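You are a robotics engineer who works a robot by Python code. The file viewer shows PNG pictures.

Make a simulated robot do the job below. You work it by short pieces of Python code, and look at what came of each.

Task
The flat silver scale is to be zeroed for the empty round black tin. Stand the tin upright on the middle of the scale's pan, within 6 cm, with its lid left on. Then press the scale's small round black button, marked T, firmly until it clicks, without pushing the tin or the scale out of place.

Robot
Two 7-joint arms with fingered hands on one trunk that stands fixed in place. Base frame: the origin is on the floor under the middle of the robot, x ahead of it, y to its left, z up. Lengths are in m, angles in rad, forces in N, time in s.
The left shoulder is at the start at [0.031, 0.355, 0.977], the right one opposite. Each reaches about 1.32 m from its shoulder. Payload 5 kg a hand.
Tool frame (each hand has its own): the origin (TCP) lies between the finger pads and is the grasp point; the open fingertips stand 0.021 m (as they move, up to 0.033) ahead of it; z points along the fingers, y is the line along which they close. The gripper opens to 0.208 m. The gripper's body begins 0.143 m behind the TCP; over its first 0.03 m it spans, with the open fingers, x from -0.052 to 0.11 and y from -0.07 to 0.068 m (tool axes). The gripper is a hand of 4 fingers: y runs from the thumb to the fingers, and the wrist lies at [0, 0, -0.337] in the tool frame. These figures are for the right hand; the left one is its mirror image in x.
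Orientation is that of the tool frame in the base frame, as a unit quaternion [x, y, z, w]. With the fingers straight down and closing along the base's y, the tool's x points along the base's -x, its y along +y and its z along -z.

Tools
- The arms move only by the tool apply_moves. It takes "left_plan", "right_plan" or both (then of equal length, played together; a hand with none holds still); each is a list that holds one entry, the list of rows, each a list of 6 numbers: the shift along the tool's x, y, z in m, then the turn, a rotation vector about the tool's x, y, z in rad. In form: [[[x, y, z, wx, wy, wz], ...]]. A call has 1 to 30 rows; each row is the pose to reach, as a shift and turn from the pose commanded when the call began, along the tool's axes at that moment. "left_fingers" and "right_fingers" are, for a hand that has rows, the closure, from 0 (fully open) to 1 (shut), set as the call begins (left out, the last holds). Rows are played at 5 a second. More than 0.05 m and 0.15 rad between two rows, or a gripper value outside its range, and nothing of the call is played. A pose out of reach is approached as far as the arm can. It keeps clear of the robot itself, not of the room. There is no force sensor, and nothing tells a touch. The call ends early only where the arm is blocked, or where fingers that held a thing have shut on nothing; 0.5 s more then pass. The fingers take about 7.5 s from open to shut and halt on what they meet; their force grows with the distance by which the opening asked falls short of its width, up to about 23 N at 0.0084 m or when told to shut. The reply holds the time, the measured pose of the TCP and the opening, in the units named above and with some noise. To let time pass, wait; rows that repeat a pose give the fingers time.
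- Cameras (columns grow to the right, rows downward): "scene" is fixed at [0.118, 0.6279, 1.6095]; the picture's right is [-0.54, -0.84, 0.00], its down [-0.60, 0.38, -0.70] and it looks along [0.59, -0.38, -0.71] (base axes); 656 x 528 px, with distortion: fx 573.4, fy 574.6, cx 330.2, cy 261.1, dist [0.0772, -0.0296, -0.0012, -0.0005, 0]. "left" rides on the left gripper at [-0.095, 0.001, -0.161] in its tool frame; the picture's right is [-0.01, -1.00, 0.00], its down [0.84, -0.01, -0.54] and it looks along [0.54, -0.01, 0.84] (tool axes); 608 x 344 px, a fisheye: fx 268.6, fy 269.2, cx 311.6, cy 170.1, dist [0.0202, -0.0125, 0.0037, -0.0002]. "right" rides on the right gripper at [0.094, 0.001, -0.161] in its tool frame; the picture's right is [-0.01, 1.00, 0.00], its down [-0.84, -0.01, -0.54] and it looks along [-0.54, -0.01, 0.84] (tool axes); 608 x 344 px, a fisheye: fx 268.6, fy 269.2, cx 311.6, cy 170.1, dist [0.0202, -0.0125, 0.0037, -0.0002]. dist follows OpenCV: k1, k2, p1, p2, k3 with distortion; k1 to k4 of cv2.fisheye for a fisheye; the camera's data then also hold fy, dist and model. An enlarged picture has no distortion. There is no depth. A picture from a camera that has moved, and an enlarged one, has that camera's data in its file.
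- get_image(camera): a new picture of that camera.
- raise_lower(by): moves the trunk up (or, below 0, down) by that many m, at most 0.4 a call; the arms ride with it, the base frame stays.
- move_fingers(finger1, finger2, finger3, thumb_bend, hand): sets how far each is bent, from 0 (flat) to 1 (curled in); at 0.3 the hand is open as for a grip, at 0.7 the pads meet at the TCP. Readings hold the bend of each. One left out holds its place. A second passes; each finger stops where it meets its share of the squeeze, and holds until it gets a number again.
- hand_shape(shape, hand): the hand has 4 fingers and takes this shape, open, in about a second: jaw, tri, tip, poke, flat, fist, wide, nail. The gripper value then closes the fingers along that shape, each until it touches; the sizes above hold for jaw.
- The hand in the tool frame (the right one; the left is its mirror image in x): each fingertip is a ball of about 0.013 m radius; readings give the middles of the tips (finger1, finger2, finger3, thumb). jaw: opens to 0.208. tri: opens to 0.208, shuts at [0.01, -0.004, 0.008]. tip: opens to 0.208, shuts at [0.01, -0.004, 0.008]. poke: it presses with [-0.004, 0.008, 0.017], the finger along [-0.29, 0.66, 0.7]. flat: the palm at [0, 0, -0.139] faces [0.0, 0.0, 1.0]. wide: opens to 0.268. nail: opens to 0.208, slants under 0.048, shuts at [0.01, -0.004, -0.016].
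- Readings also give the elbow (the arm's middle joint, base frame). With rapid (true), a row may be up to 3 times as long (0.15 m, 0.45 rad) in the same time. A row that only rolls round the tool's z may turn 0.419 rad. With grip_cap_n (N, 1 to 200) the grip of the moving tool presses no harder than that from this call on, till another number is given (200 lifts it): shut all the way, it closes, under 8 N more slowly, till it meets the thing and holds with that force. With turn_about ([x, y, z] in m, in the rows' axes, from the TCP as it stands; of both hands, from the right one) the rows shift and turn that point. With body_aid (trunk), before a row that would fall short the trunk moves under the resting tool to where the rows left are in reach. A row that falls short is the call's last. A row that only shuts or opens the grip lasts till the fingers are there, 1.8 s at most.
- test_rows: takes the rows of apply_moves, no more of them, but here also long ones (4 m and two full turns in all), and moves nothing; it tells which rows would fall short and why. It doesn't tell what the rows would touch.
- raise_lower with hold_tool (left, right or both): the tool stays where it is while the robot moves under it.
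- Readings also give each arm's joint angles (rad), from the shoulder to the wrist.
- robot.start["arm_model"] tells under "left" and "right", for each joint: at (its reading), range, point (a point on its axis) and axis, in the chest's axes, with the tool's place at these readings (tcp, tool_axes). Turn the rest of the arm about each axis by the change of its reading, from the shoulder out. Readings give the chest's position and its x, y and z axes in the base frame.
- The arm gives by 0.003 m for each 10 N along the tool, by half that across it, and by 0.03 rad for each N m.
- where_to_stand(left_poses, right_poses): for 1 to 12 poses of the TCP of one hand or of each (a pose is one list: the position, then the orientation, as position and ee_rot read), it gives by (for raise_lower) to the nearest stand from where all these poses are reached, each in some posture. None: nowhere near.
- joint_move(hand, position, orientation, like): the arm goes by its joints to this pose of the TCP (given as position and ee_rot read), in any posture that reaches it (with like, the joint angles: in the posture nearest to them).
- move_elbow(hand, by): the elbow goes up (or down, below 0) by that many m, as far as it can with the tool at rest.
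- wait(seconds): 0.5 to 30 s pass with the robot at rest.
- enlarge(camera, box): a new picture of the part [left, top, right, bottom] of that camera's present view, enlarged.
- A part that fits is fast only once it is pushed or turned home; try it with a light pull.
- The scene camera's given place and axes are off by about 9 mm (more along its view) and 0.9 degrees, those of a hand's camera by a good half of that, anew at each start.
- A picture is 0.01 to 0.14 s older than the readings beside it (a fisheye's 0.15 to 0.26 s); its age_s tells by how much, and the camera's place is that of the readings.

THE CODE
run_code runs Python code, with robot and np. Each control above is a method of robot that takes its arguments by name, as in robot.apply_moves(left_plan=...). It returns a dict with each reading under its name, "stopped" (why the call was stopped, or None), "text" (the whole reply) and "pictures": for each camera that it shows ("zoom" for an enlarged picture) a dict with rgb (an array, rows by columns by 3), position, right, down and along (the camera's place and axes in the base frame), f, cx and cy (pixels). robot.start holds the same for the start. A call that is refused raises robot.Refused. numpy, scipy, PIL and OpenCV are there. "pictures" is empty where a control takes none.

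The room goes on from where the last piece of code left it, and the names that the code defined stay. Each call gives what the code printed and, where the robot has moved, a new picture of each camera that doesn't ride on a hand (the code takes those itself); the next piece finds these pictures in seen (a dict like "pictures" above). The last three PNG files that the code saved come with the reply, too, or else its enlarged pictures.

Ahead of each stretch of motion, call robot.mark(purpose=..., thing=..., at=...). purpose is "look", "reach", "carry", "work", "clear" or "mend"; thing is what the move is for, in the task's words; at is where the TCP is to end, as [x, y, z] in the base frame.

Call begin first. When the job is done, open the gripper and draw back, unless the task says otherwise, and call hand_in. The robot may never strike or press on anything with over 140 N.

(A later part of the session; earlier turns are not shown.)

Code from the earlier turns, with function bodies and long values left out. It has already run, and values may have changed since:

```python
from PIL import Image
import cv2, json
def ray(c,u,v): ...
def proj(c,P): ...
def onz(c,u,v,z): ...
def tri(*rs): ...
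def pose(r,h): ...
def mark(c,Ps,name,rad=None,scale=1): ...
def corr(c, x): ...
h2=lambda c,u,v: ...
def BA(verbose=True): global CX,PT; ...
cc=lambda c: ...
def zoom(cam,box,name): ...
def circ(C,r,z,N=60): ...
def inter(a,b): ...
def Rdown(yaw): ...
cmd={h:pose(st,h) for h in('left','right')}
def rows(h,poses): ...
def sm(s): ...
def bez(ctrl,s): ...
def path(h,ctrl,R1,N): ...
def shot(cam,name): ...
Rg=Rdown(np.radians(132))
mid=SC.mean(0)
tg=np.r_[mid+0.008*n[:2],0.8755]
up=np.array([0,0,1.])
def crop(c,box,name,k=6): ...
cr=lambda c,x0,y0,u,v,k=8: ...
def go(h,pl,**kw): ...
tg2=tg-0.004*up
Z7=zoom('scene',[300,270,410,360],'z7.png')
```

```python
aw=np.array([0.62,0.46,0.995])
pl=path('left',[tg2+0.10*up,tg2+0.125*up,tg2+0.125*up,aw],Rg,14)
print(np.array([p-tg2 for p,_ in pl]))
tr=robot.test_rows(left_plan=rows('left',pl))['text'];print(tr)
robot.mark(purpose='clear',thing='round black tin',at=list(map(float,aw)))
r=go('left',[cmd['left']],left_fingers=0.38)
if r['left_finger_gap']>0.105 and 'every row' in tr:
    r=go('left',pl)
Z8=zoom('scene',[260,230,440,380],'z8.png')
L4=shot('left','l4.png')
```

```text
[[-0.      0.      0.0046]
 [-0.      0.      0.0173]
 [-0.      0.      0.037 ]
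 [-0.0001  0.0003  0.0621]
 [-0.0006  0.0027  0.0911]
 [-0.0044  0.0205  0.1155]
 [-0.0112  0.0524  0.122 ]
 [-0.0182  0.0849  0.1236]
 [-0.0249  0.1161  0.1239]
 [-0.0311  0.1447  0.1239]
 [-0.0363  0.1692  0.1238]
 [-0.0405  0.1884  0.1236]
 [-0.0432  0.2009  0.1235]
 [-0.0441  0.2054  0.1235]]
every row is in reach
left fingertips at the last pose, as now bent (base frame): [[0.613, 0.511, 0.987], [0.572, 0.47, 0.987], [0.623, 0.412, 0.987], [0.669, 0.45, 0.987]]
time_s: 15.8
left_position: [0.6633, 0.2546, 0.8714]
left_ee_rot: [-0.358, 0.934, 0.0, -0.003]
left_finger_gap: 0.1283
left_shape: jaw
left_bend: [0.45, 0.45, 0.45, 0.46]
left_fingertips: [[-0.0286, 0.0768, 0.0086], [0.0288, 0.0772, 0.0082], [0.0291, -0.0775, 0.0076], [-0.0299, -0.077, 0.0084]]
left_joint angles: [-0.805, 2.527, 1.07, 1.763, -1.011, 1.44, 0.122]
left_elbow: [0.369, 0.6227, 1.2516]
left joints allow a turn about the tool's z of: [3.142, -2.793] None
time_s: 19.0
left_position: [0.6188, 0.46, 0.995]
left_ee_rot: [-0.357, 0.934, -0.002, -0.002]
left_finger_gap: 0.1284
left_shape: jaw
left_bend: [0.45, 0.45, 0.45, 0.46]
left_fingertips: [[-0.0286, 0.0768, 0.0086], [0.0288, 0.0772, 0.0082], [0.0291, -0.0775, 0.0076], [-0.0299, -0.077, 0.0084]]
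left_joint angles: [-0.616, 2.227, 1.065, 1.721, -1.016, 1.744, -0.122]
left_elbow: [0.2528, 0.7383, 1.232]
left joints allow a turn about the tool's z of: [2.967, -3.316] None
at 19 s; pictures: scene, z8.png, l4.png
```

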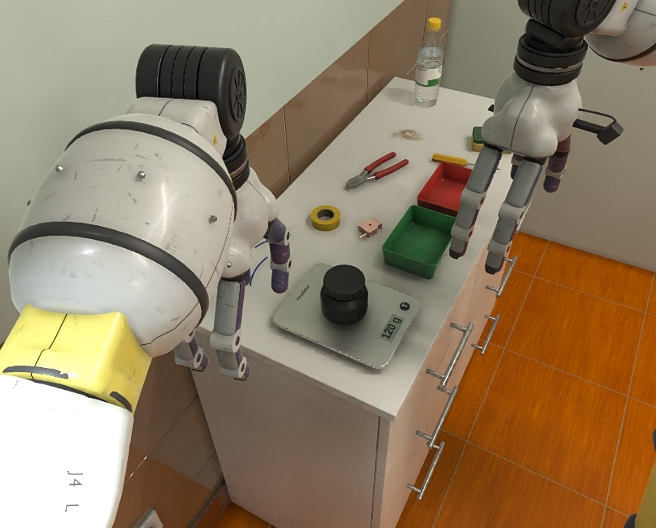

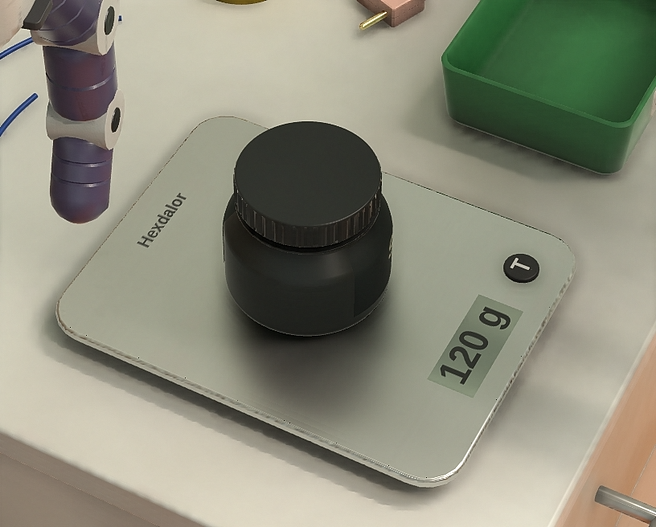

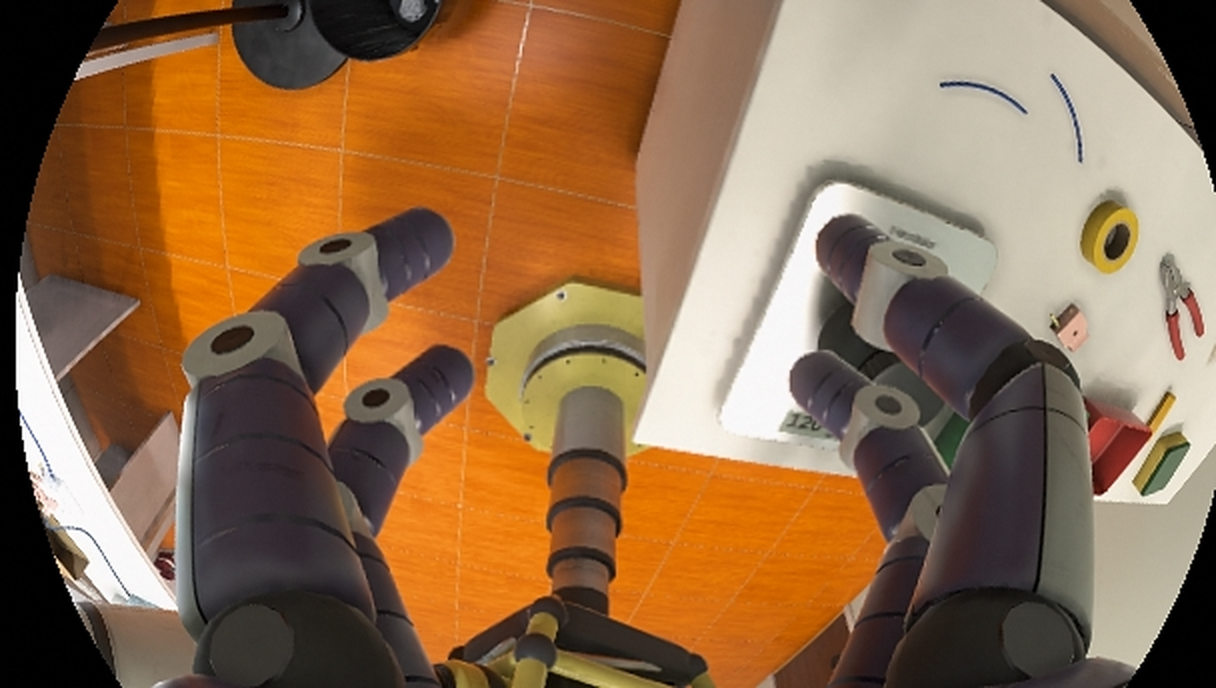

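```python
tin2=onz(cc(Z8),307,175,0.839+0.075); print(tin2,mid,np.linalg.norm(tin2[:2]-mid))
btn=PT['btn']
robot.mark(purpose='reach',thing="scale's small round black button marked T",at=list(map(float,btn+0.05*up)))
r=robot.hand_shape(shape='poke',hand='right'); print(r['text'])
Z9=zoom('scene',[420,80,640,280],'z9.png')
R1=shot('right','r1.png')
```

```text
[0.6627 0.2559 0.914 ] [0.6571 0.2508] 0.007553728454516126
time_s: 20.6
left_position: [0.619, 0.4598, 0.995]
left_ee_rot: [-0.358, 0.934, 0.001, -0.002]
left_finger_gap: 0.1284
left_shape: jaw
left_bend: [0.45, 0.45, 0.45, 0.46]
left_fingertips: [[-0.0286, 0.0768, 0.0086], [0.0288, 0.0772, 0.0082], [0.0291, -0.0775, 0.0076], [-0.0299, -0.077, 0.0084]]
left_joint angles: [-0.616, 2.231, 1.065, 1.721, -1.018, 1.745, -0.122]
left_elbow: [0.2571, 0.7392, 1.2334]
right_position: [0.5706, -0.0008, 1.0038]
right_ee_rot: [-0.19, 0.982, 0.0, 0.0]
right_finger_gap: 0.0001
right_shape: poke
right_bend: [0.79, 0.81, 0.81, 0.3]
right_fingertips: [[0.0292, 0.0192, -0.0475], [-0.0286, 0.015, -0.0494], [-0.0298, -0.0143, -0.0504], [0.0031, -0.0006, 0.0074]]
right_joint angles: [2.03, 0.236, -1.339, 1.585, -1.145, 1.871, 2.655]
right_elbow: [0.4904, -0.4407, 1.187]
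trunk travel left (down, up): [-0.356, 0.265]
chest position: [0.0116, -0.0004, 0.9766]
chest axes: [[0.999, 0.0, -0.0453], [0.0, 1.0, 0.0], [0.0453, 0.0, 0.999]]
at 21 s; pictures: scene, z9.png, r1.png
```

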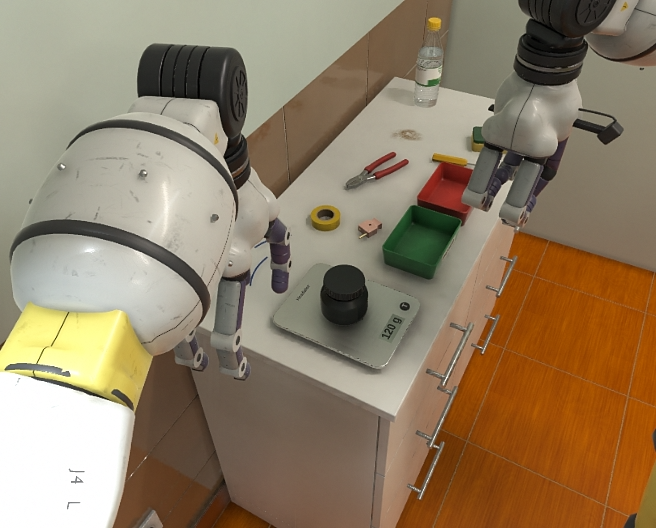

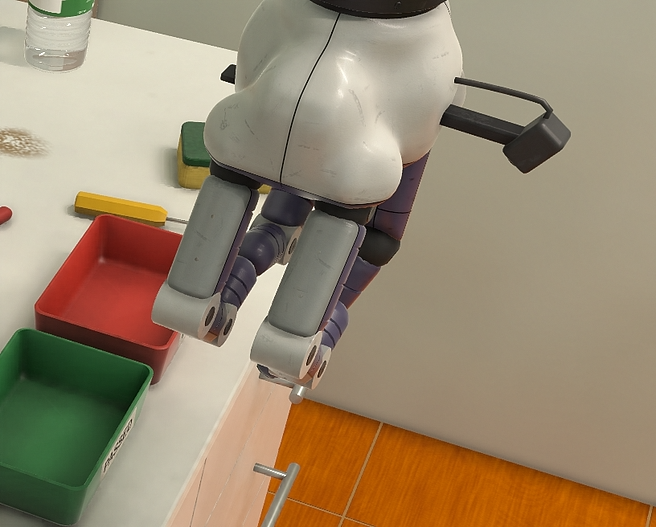

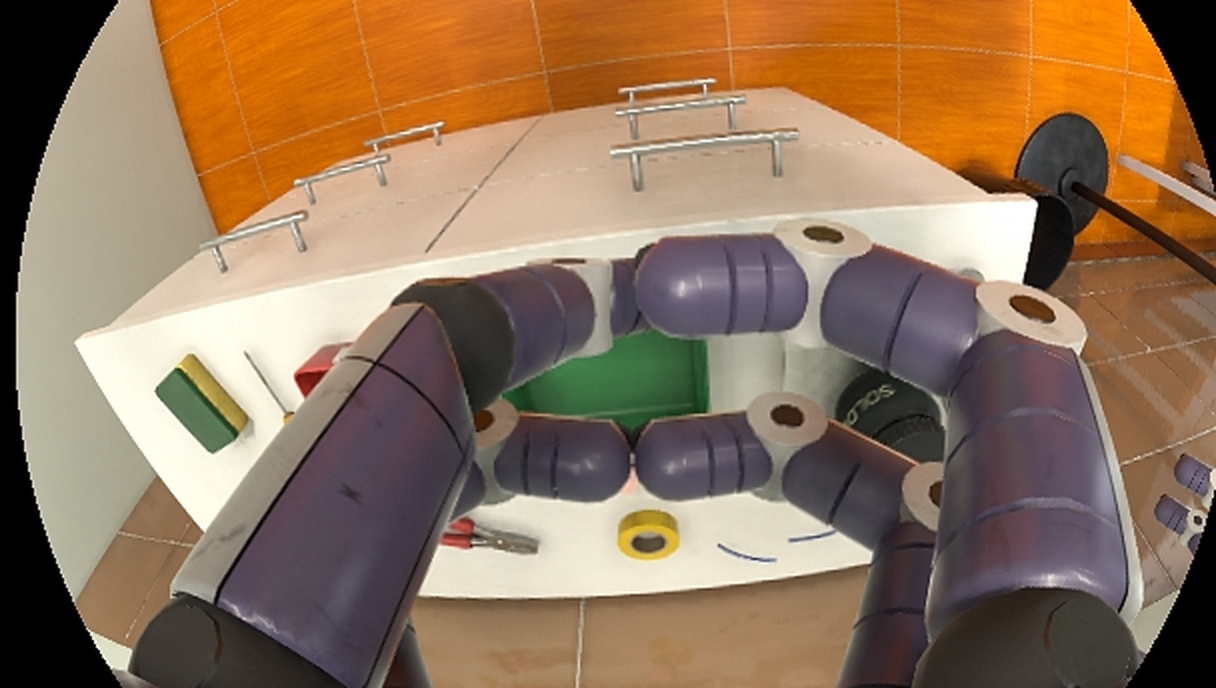

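```python
tip=np.array([0.0027,-0.0006,0.0077])
Rp=Rdown(np.radians(138))
def tcp_for(h): return btn+(0.013+h)*up-Rp.apply(tip)
hv=tcp_for(0.015)
pl=path('right',[hv+np.array([-0.012,-0.02,0.11]),hv+0.05*up,hv],Rp,14)
hand=[[sx*.029,sy*y,z] for sx in(1,-1) for sy in(1,-1) for y,z in[(0.015,-.049),(0.035,-.045),(0.055,-.04),(0.075,-.05),(0.092,-.06),(0.08,-.1)]]+[tip]
def clr(P):
    dr=np.linalg.norm(P[:2]-tin2[:2])-0.041; dz=P[2]-0.914
    return np.hypot(max(dr,0),max(dz,0))-0.018
print([round(min(clr(p+R.apply(q)) for q in hand),3) for p,R in pl])
print(robot.test_rows(right_plan=rows('right',pl+[(tcp_for(-0.012),Rp)]))['text'])
```

```text
[np.float64(0.19), np.float64(0.184), np.float64(0.173), np.float64(0.16), np.float64(0.143), np.float64(0.124), np.float64(0.105), np.float64(0.084), np.float64(0.064), np.float64(0.045), np.float64(0.032), np.float64(0.022), np.float64(0.018), np.float64(0.017)]
every row is in reach
right fingertips at the last pose, as now bent (base frame): [[0.576, 0.157, 0.896], [0.617, 0.197, 0.898], [0.64, 0.177, 0.899], [0.608, 0.162, 0.842]]
at 21 s; pictures: scene
```

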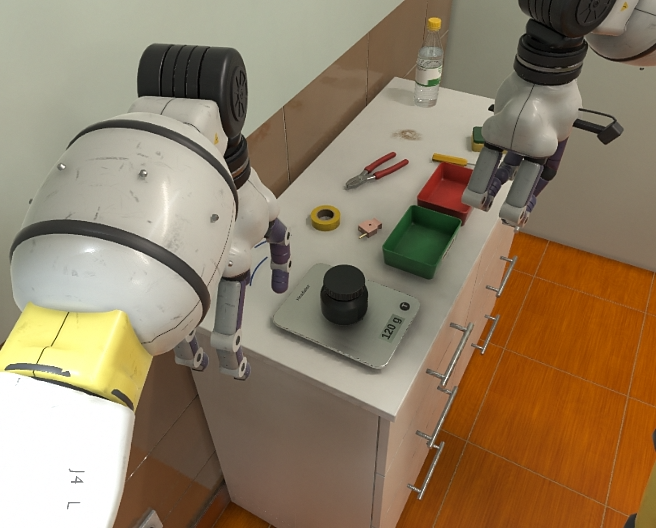

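```python
robot.mark(purpose='reach',thing="scale's small round black button marked T",at=list(map(float,hv)))
r=go('right',pl)
p,R=pose(r,'right'); T=p+R.apply(r['right_fingertips'][3]); print(T,T-btn)
Z10=zoom('scene',[350,255,460,345],'z10.png'); mark(cc(Z10),[T],'z10.png',0.013)
R2=shot('right','r2.png')
ZL7=zoom('left',[400,180,520,290],'zl7.png')
```

```text
time_s: 23.9
right_position: [0.6081, 0.165, 0.8762]
right_ee_rot: [-0.408, 0.913, -0.002, -0.001]
right_finger_gap: 0.0001
right_shape: poke
right_bend: [0.8, 0.81, 0.81, 0.3]
right_fingertips: [[0.029, 0.0181, -0.0528], [-0.0289, 0.018, -0.0529], [-0.0289, -0.017, -0.0533], [0.0005, 0.0002, 0.0099]]
right_joint angles: [2.002, -0.054, -1.569, 1.347, -1.194, 1.639, 2.145]
right_elbow: [0.5022, -0.2926, 1.169]
right joints allow a turn about the tool's z of: [1.222, -5.061] None
[0.6076 0.1647 0.8663] [-0.0003  0.0022  0.0256]
at 24 s; pictures: scene, z10.png, r2.png, zl7.png
```

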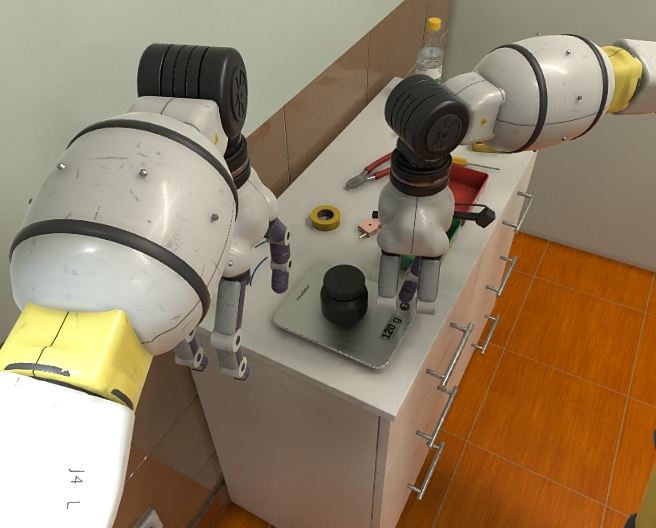

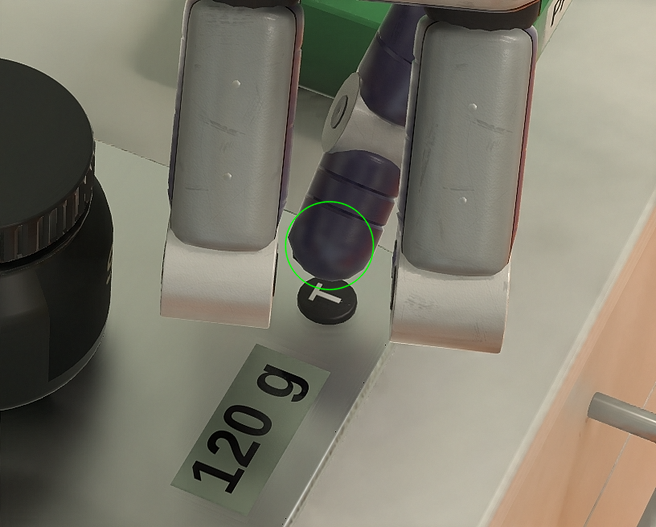

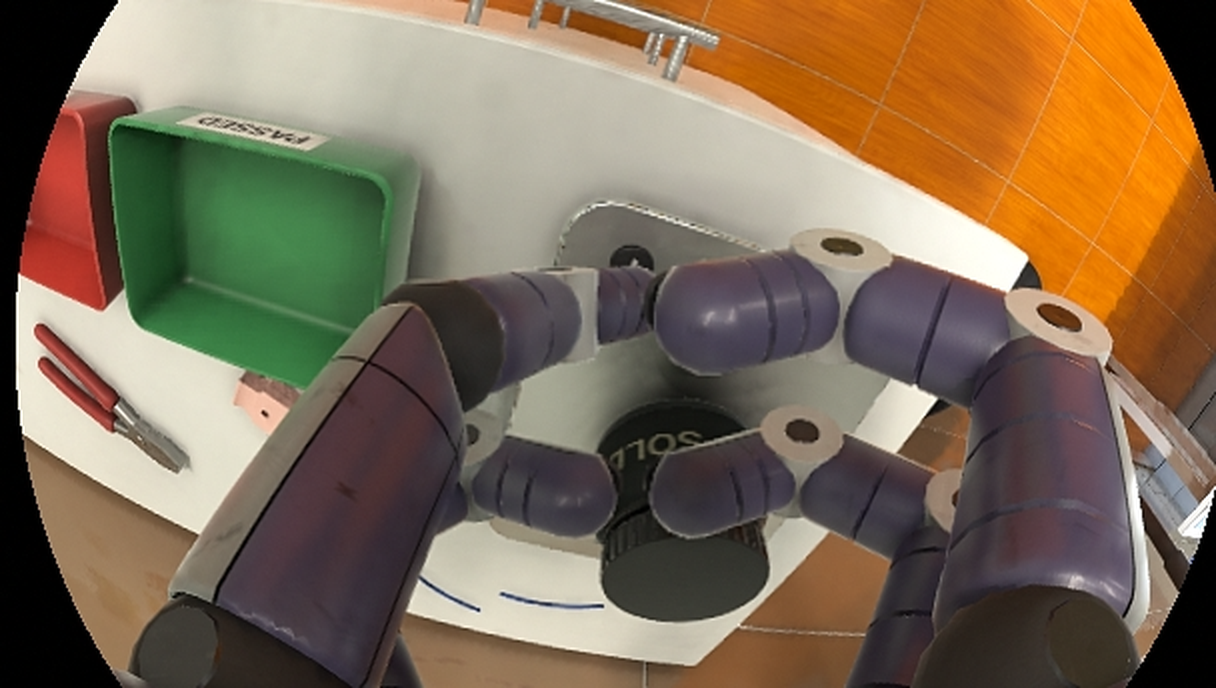

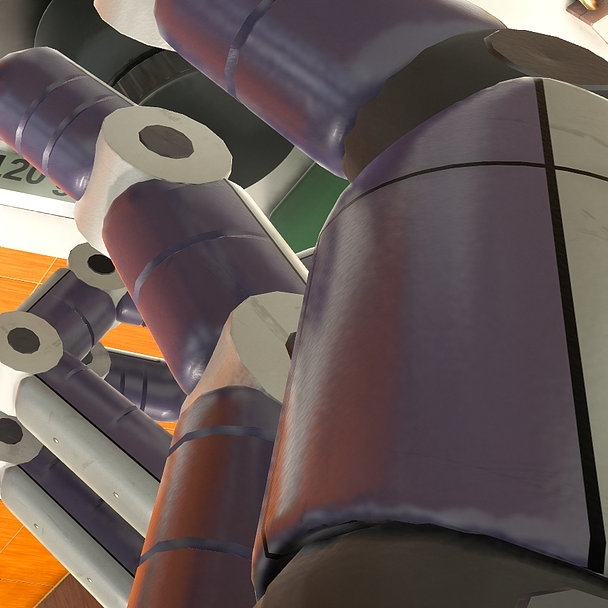

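```python
b2=onz(cc(R2),*h2(R2,632,263)[1:],btn[2]); print(b2,btn)
assert np.linalg.norm(b2-btn)<0.004
btn=(btn+b2)/2
tip=np.array([0.0005,0.0002,0.0099])
pr=tcp_for(-0.007)
robot.mark(purpose='work',thing="scale's small round black button marked T",at=list(map(float,pr)))
r=go('right',[(tcp_for(h),Rp) for h in(0.009,0.005,0.002,-0.001,-0.003,-0.005,-0.007)])
p,R=pose(r,'right'); T=p+R.apply(r['right_fingertips'][3]); print(T,T-btn,p-pr)
Z10=zoom('scene',[350,255,460,345],'z10.png')
ZR5=zoom('right',[270,95,370,195],'zr5.png')
```

```text
[0.6071 0.1614 0.8407] [0.6079 0.1625 0.8407]
time_s: 25.5
right_position: [0.6088, 0.1614, 0.8628]
right_ee_rot: [-0.407, 0.913, -0.002, 0.001]
right_finger_gap: 0.0001
right_shape: poke
right_bend: [0.8, 0.81, 0.81, 0.31]
right_fingertips: [[0.029, 0.0181, -0.0528], [-0.0289, 0.018, -0.0529], [-0.0289, -0.017, -0.0533], [-0.0006, 0.0007, 0.0067]]
right_joint angles: [1.99, -0.044, -1.58, 1.37, -1.204, 1.623, 2.155]
right_elbow: [0.5057, -0.2964, 1.1618]
right joints allow a turn about the tool's z of: [0.873, -5.061] None
[0.6087 0.1623 0.8561] [0.0012 0.0003 0.0154] [ 0.0008 -0.0008  0.0062]
at 26 s; pictures: scene, z10.png, zr5.png
```

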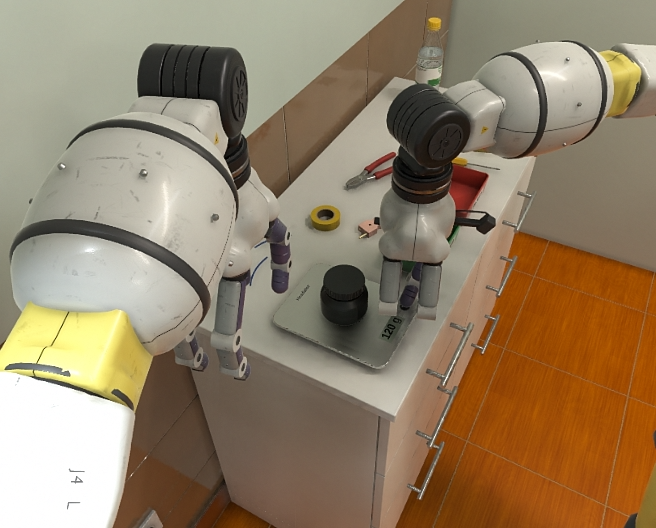

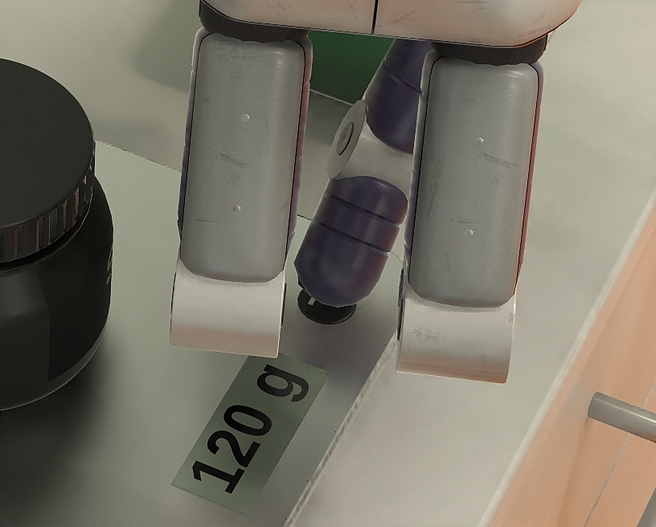

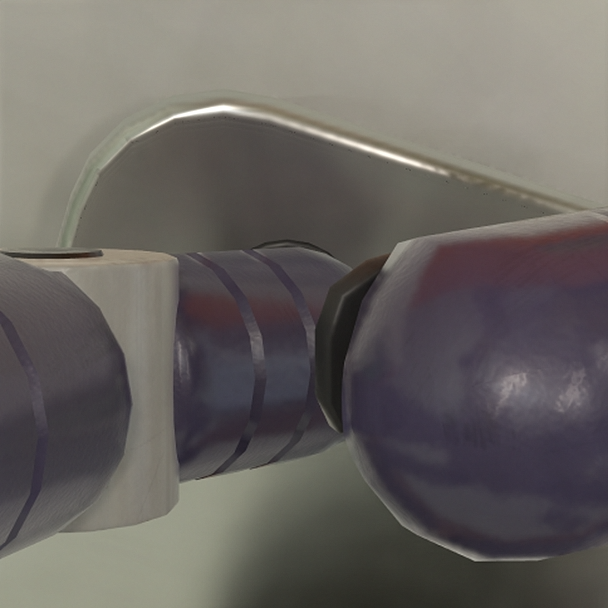

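```python
Z11=zoom('scene',[350,255,460,345],'z11.png')
def warp(c,P,w=50,k=6):
    u=proj(cc(c),P); s=k*3380/c['f']
    A=np.array([[s,0,w*k-s*u[0]],[0,s,w*k-s*u[1]]])
    im=cv2.warpAffine(c['rgb'],A,(2*w*k,2*w*k),flags=cv2.INTER_CUBIC)
    return (255*(im/255.)**0.55).astype(np.uint8)
Image.fromarray(np.hstack([warp(Z7,btn),warp(Z11,btn)])).save('a.png')
```

```text
at 26 s; pictures: z11.png, a.png
```

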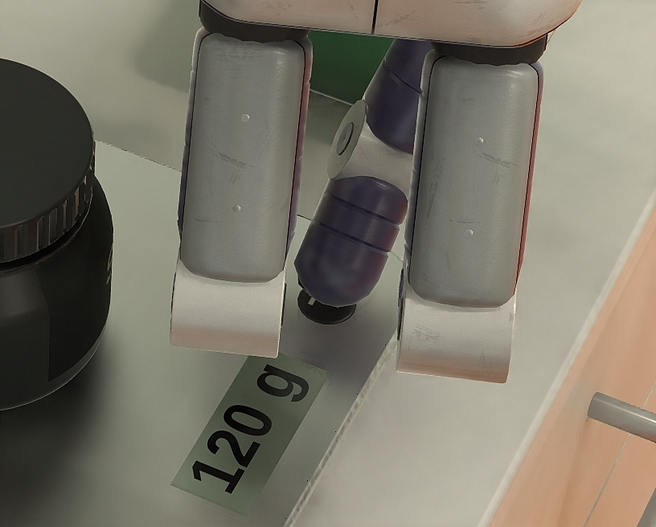

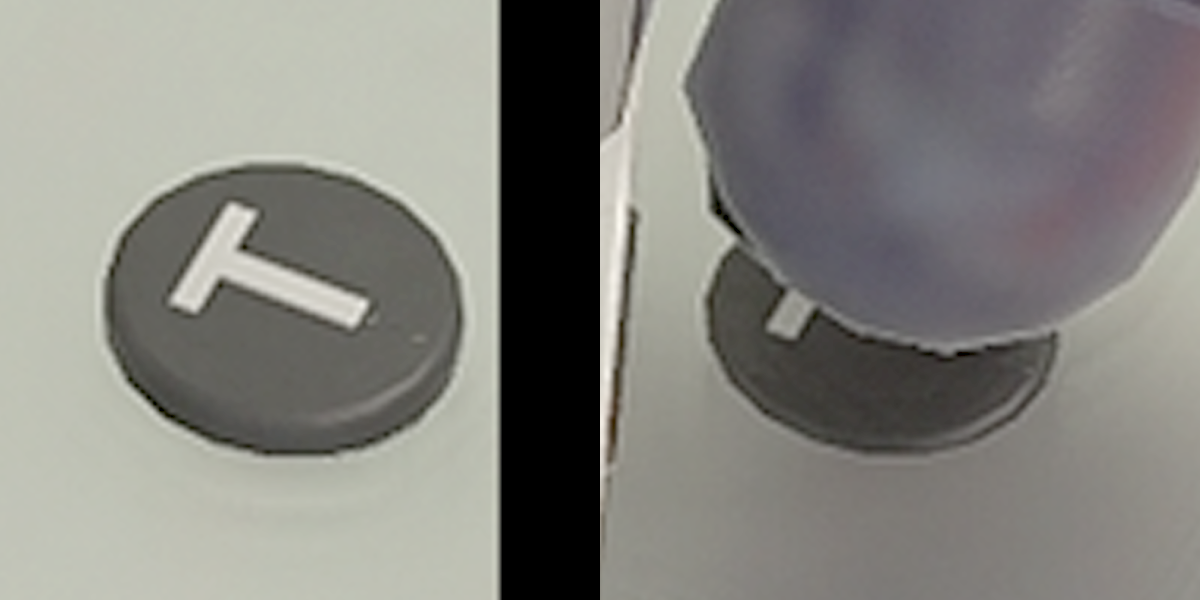

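```python
q=tcp_for(0.03)
robot.mark(purpose='clear',thing="scale's small round black button marked T",at=list(map(float,q)))
r=go('right',path('right',[q],Rp,5))
Z12=zoom('scene',[260,230,440,380],'z12.png')
```

```text
time_s: 27.0
right_position: [0.6068, 0.1627, 0.8934]
right_ee_rot: [-0.407, 0.913, -0.002, 0.001]
right_finger_gap: 0.0001
right_shape: poke
right_bend: [0.8, 0.81, 0.81, 0.3]
right_fingertips: [[0.029, 0.0181, -0.0528], [-0.0289, 0.018, -0.0529], [-0.0289, -0.017, -0.0533], [0.001, 0.0002, 0.0089]]
right_joint angles: [2.019, -0.051, -1.555, 1.34, -1.18, 1.656, 2.142]
right_elbow: [0.4972, -0.2922, 1.1762]
right joints allow a turn about the tool's z of: [1.222, -5.061] None
at 27 s; pictures: scene, z12.png
```

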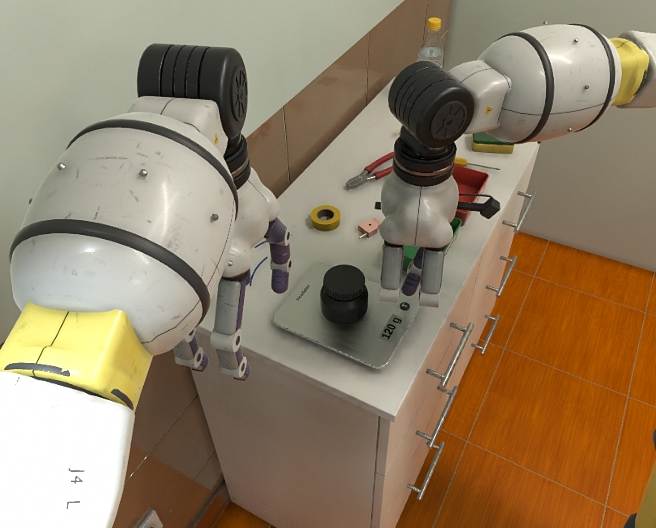

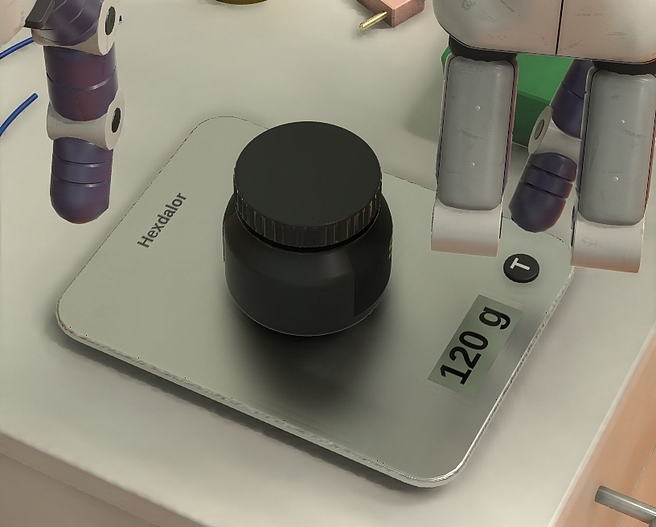

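```python
robot.wait(seconds=1.5)
Z12=zoom('scene',[260,230,440,380],'z12.png')
```

```text
at 28 s; pictures: scene, z12.png
```

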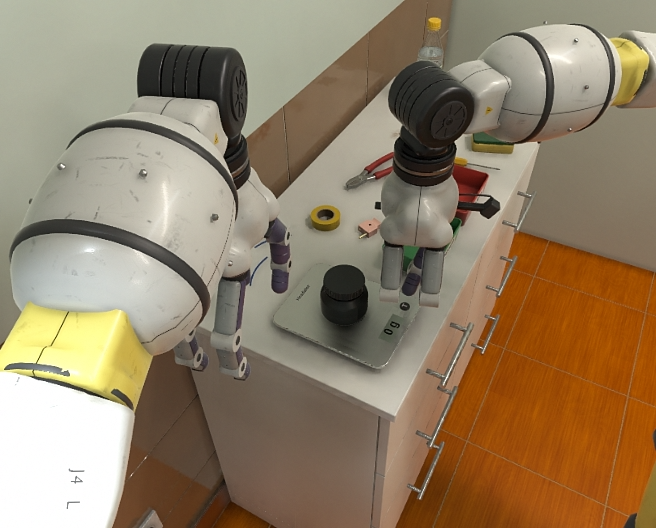

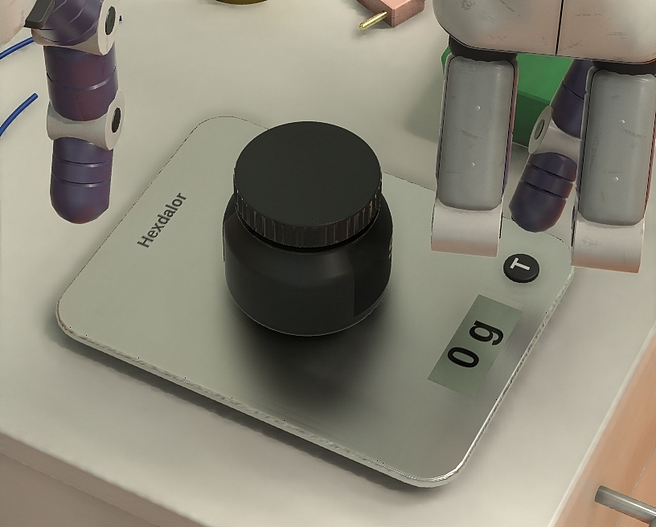

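```python
end=np.array([0.56,0.03,1.01])
robot.mark(purpose='clear',thing="flat silver scale",at=list(map(float,end)))
r=go('right',path('right',[q+0.08*up,end],Rdown(np.radians(122)),11))
if not r['stopped']:
    r=robot.hand_shape(shape='jaw',hand='right'); print(r['right_finger_gap'],r['left_finger_gap'])
Z13=zoom('scene',[210,240,440,400],'z13.png')
```

```text
time_s: 31.1
right_position: [0.5606, 0.0304, 1.0114]
right_ee_rot: [-0.275, 0.961, 0.0, 0.002]
right_finger_gap: 0.0001
right_shape: poke
right_bend: [0.8, 0.81, 0.81, 0.3]
right_fingertips: [[0.029, 0.0181, -0.0528], [-0.0289, 0.018, -0.0529], [-0.0289, -0.017, -0.0533], [0.001, 0.0002, 0.0089]]
right_joint angles: [2.164, 0.199, -1.491, 1.555, -1.031, 1.751, 2.442]
right_elbow: [0.4627, -0.4214, 1.2443]
right joints allow a turn about the tool's z of: [1.396, -5.411] None
0.1996 0.1284
at 32 s; pictures: scene, z13.png
```

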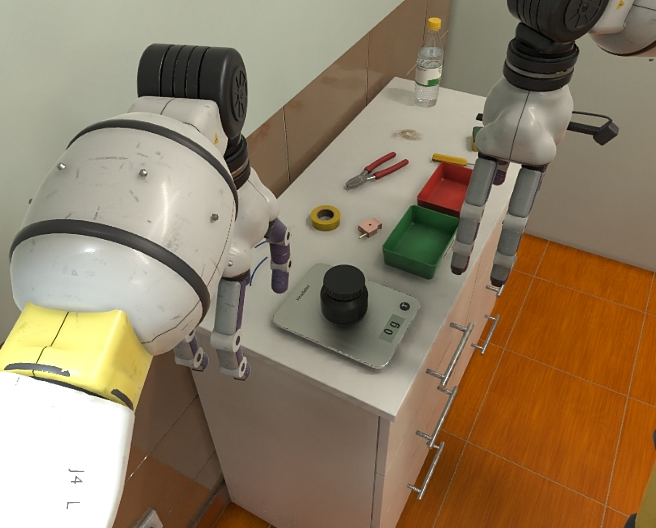

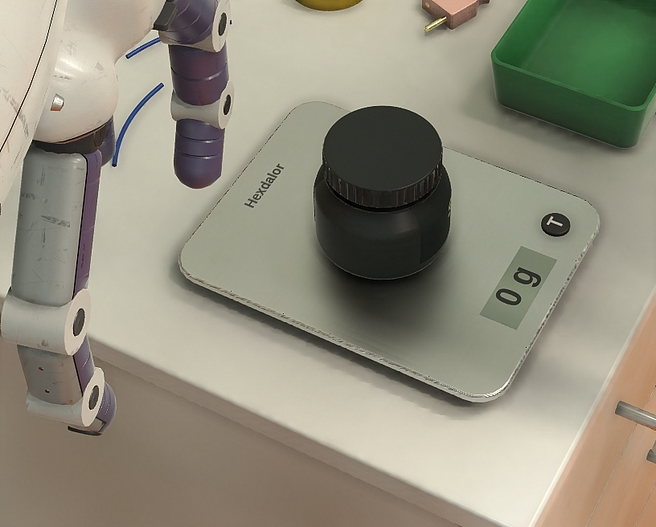

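Request:
hand_in()

```text
Handed in.
```

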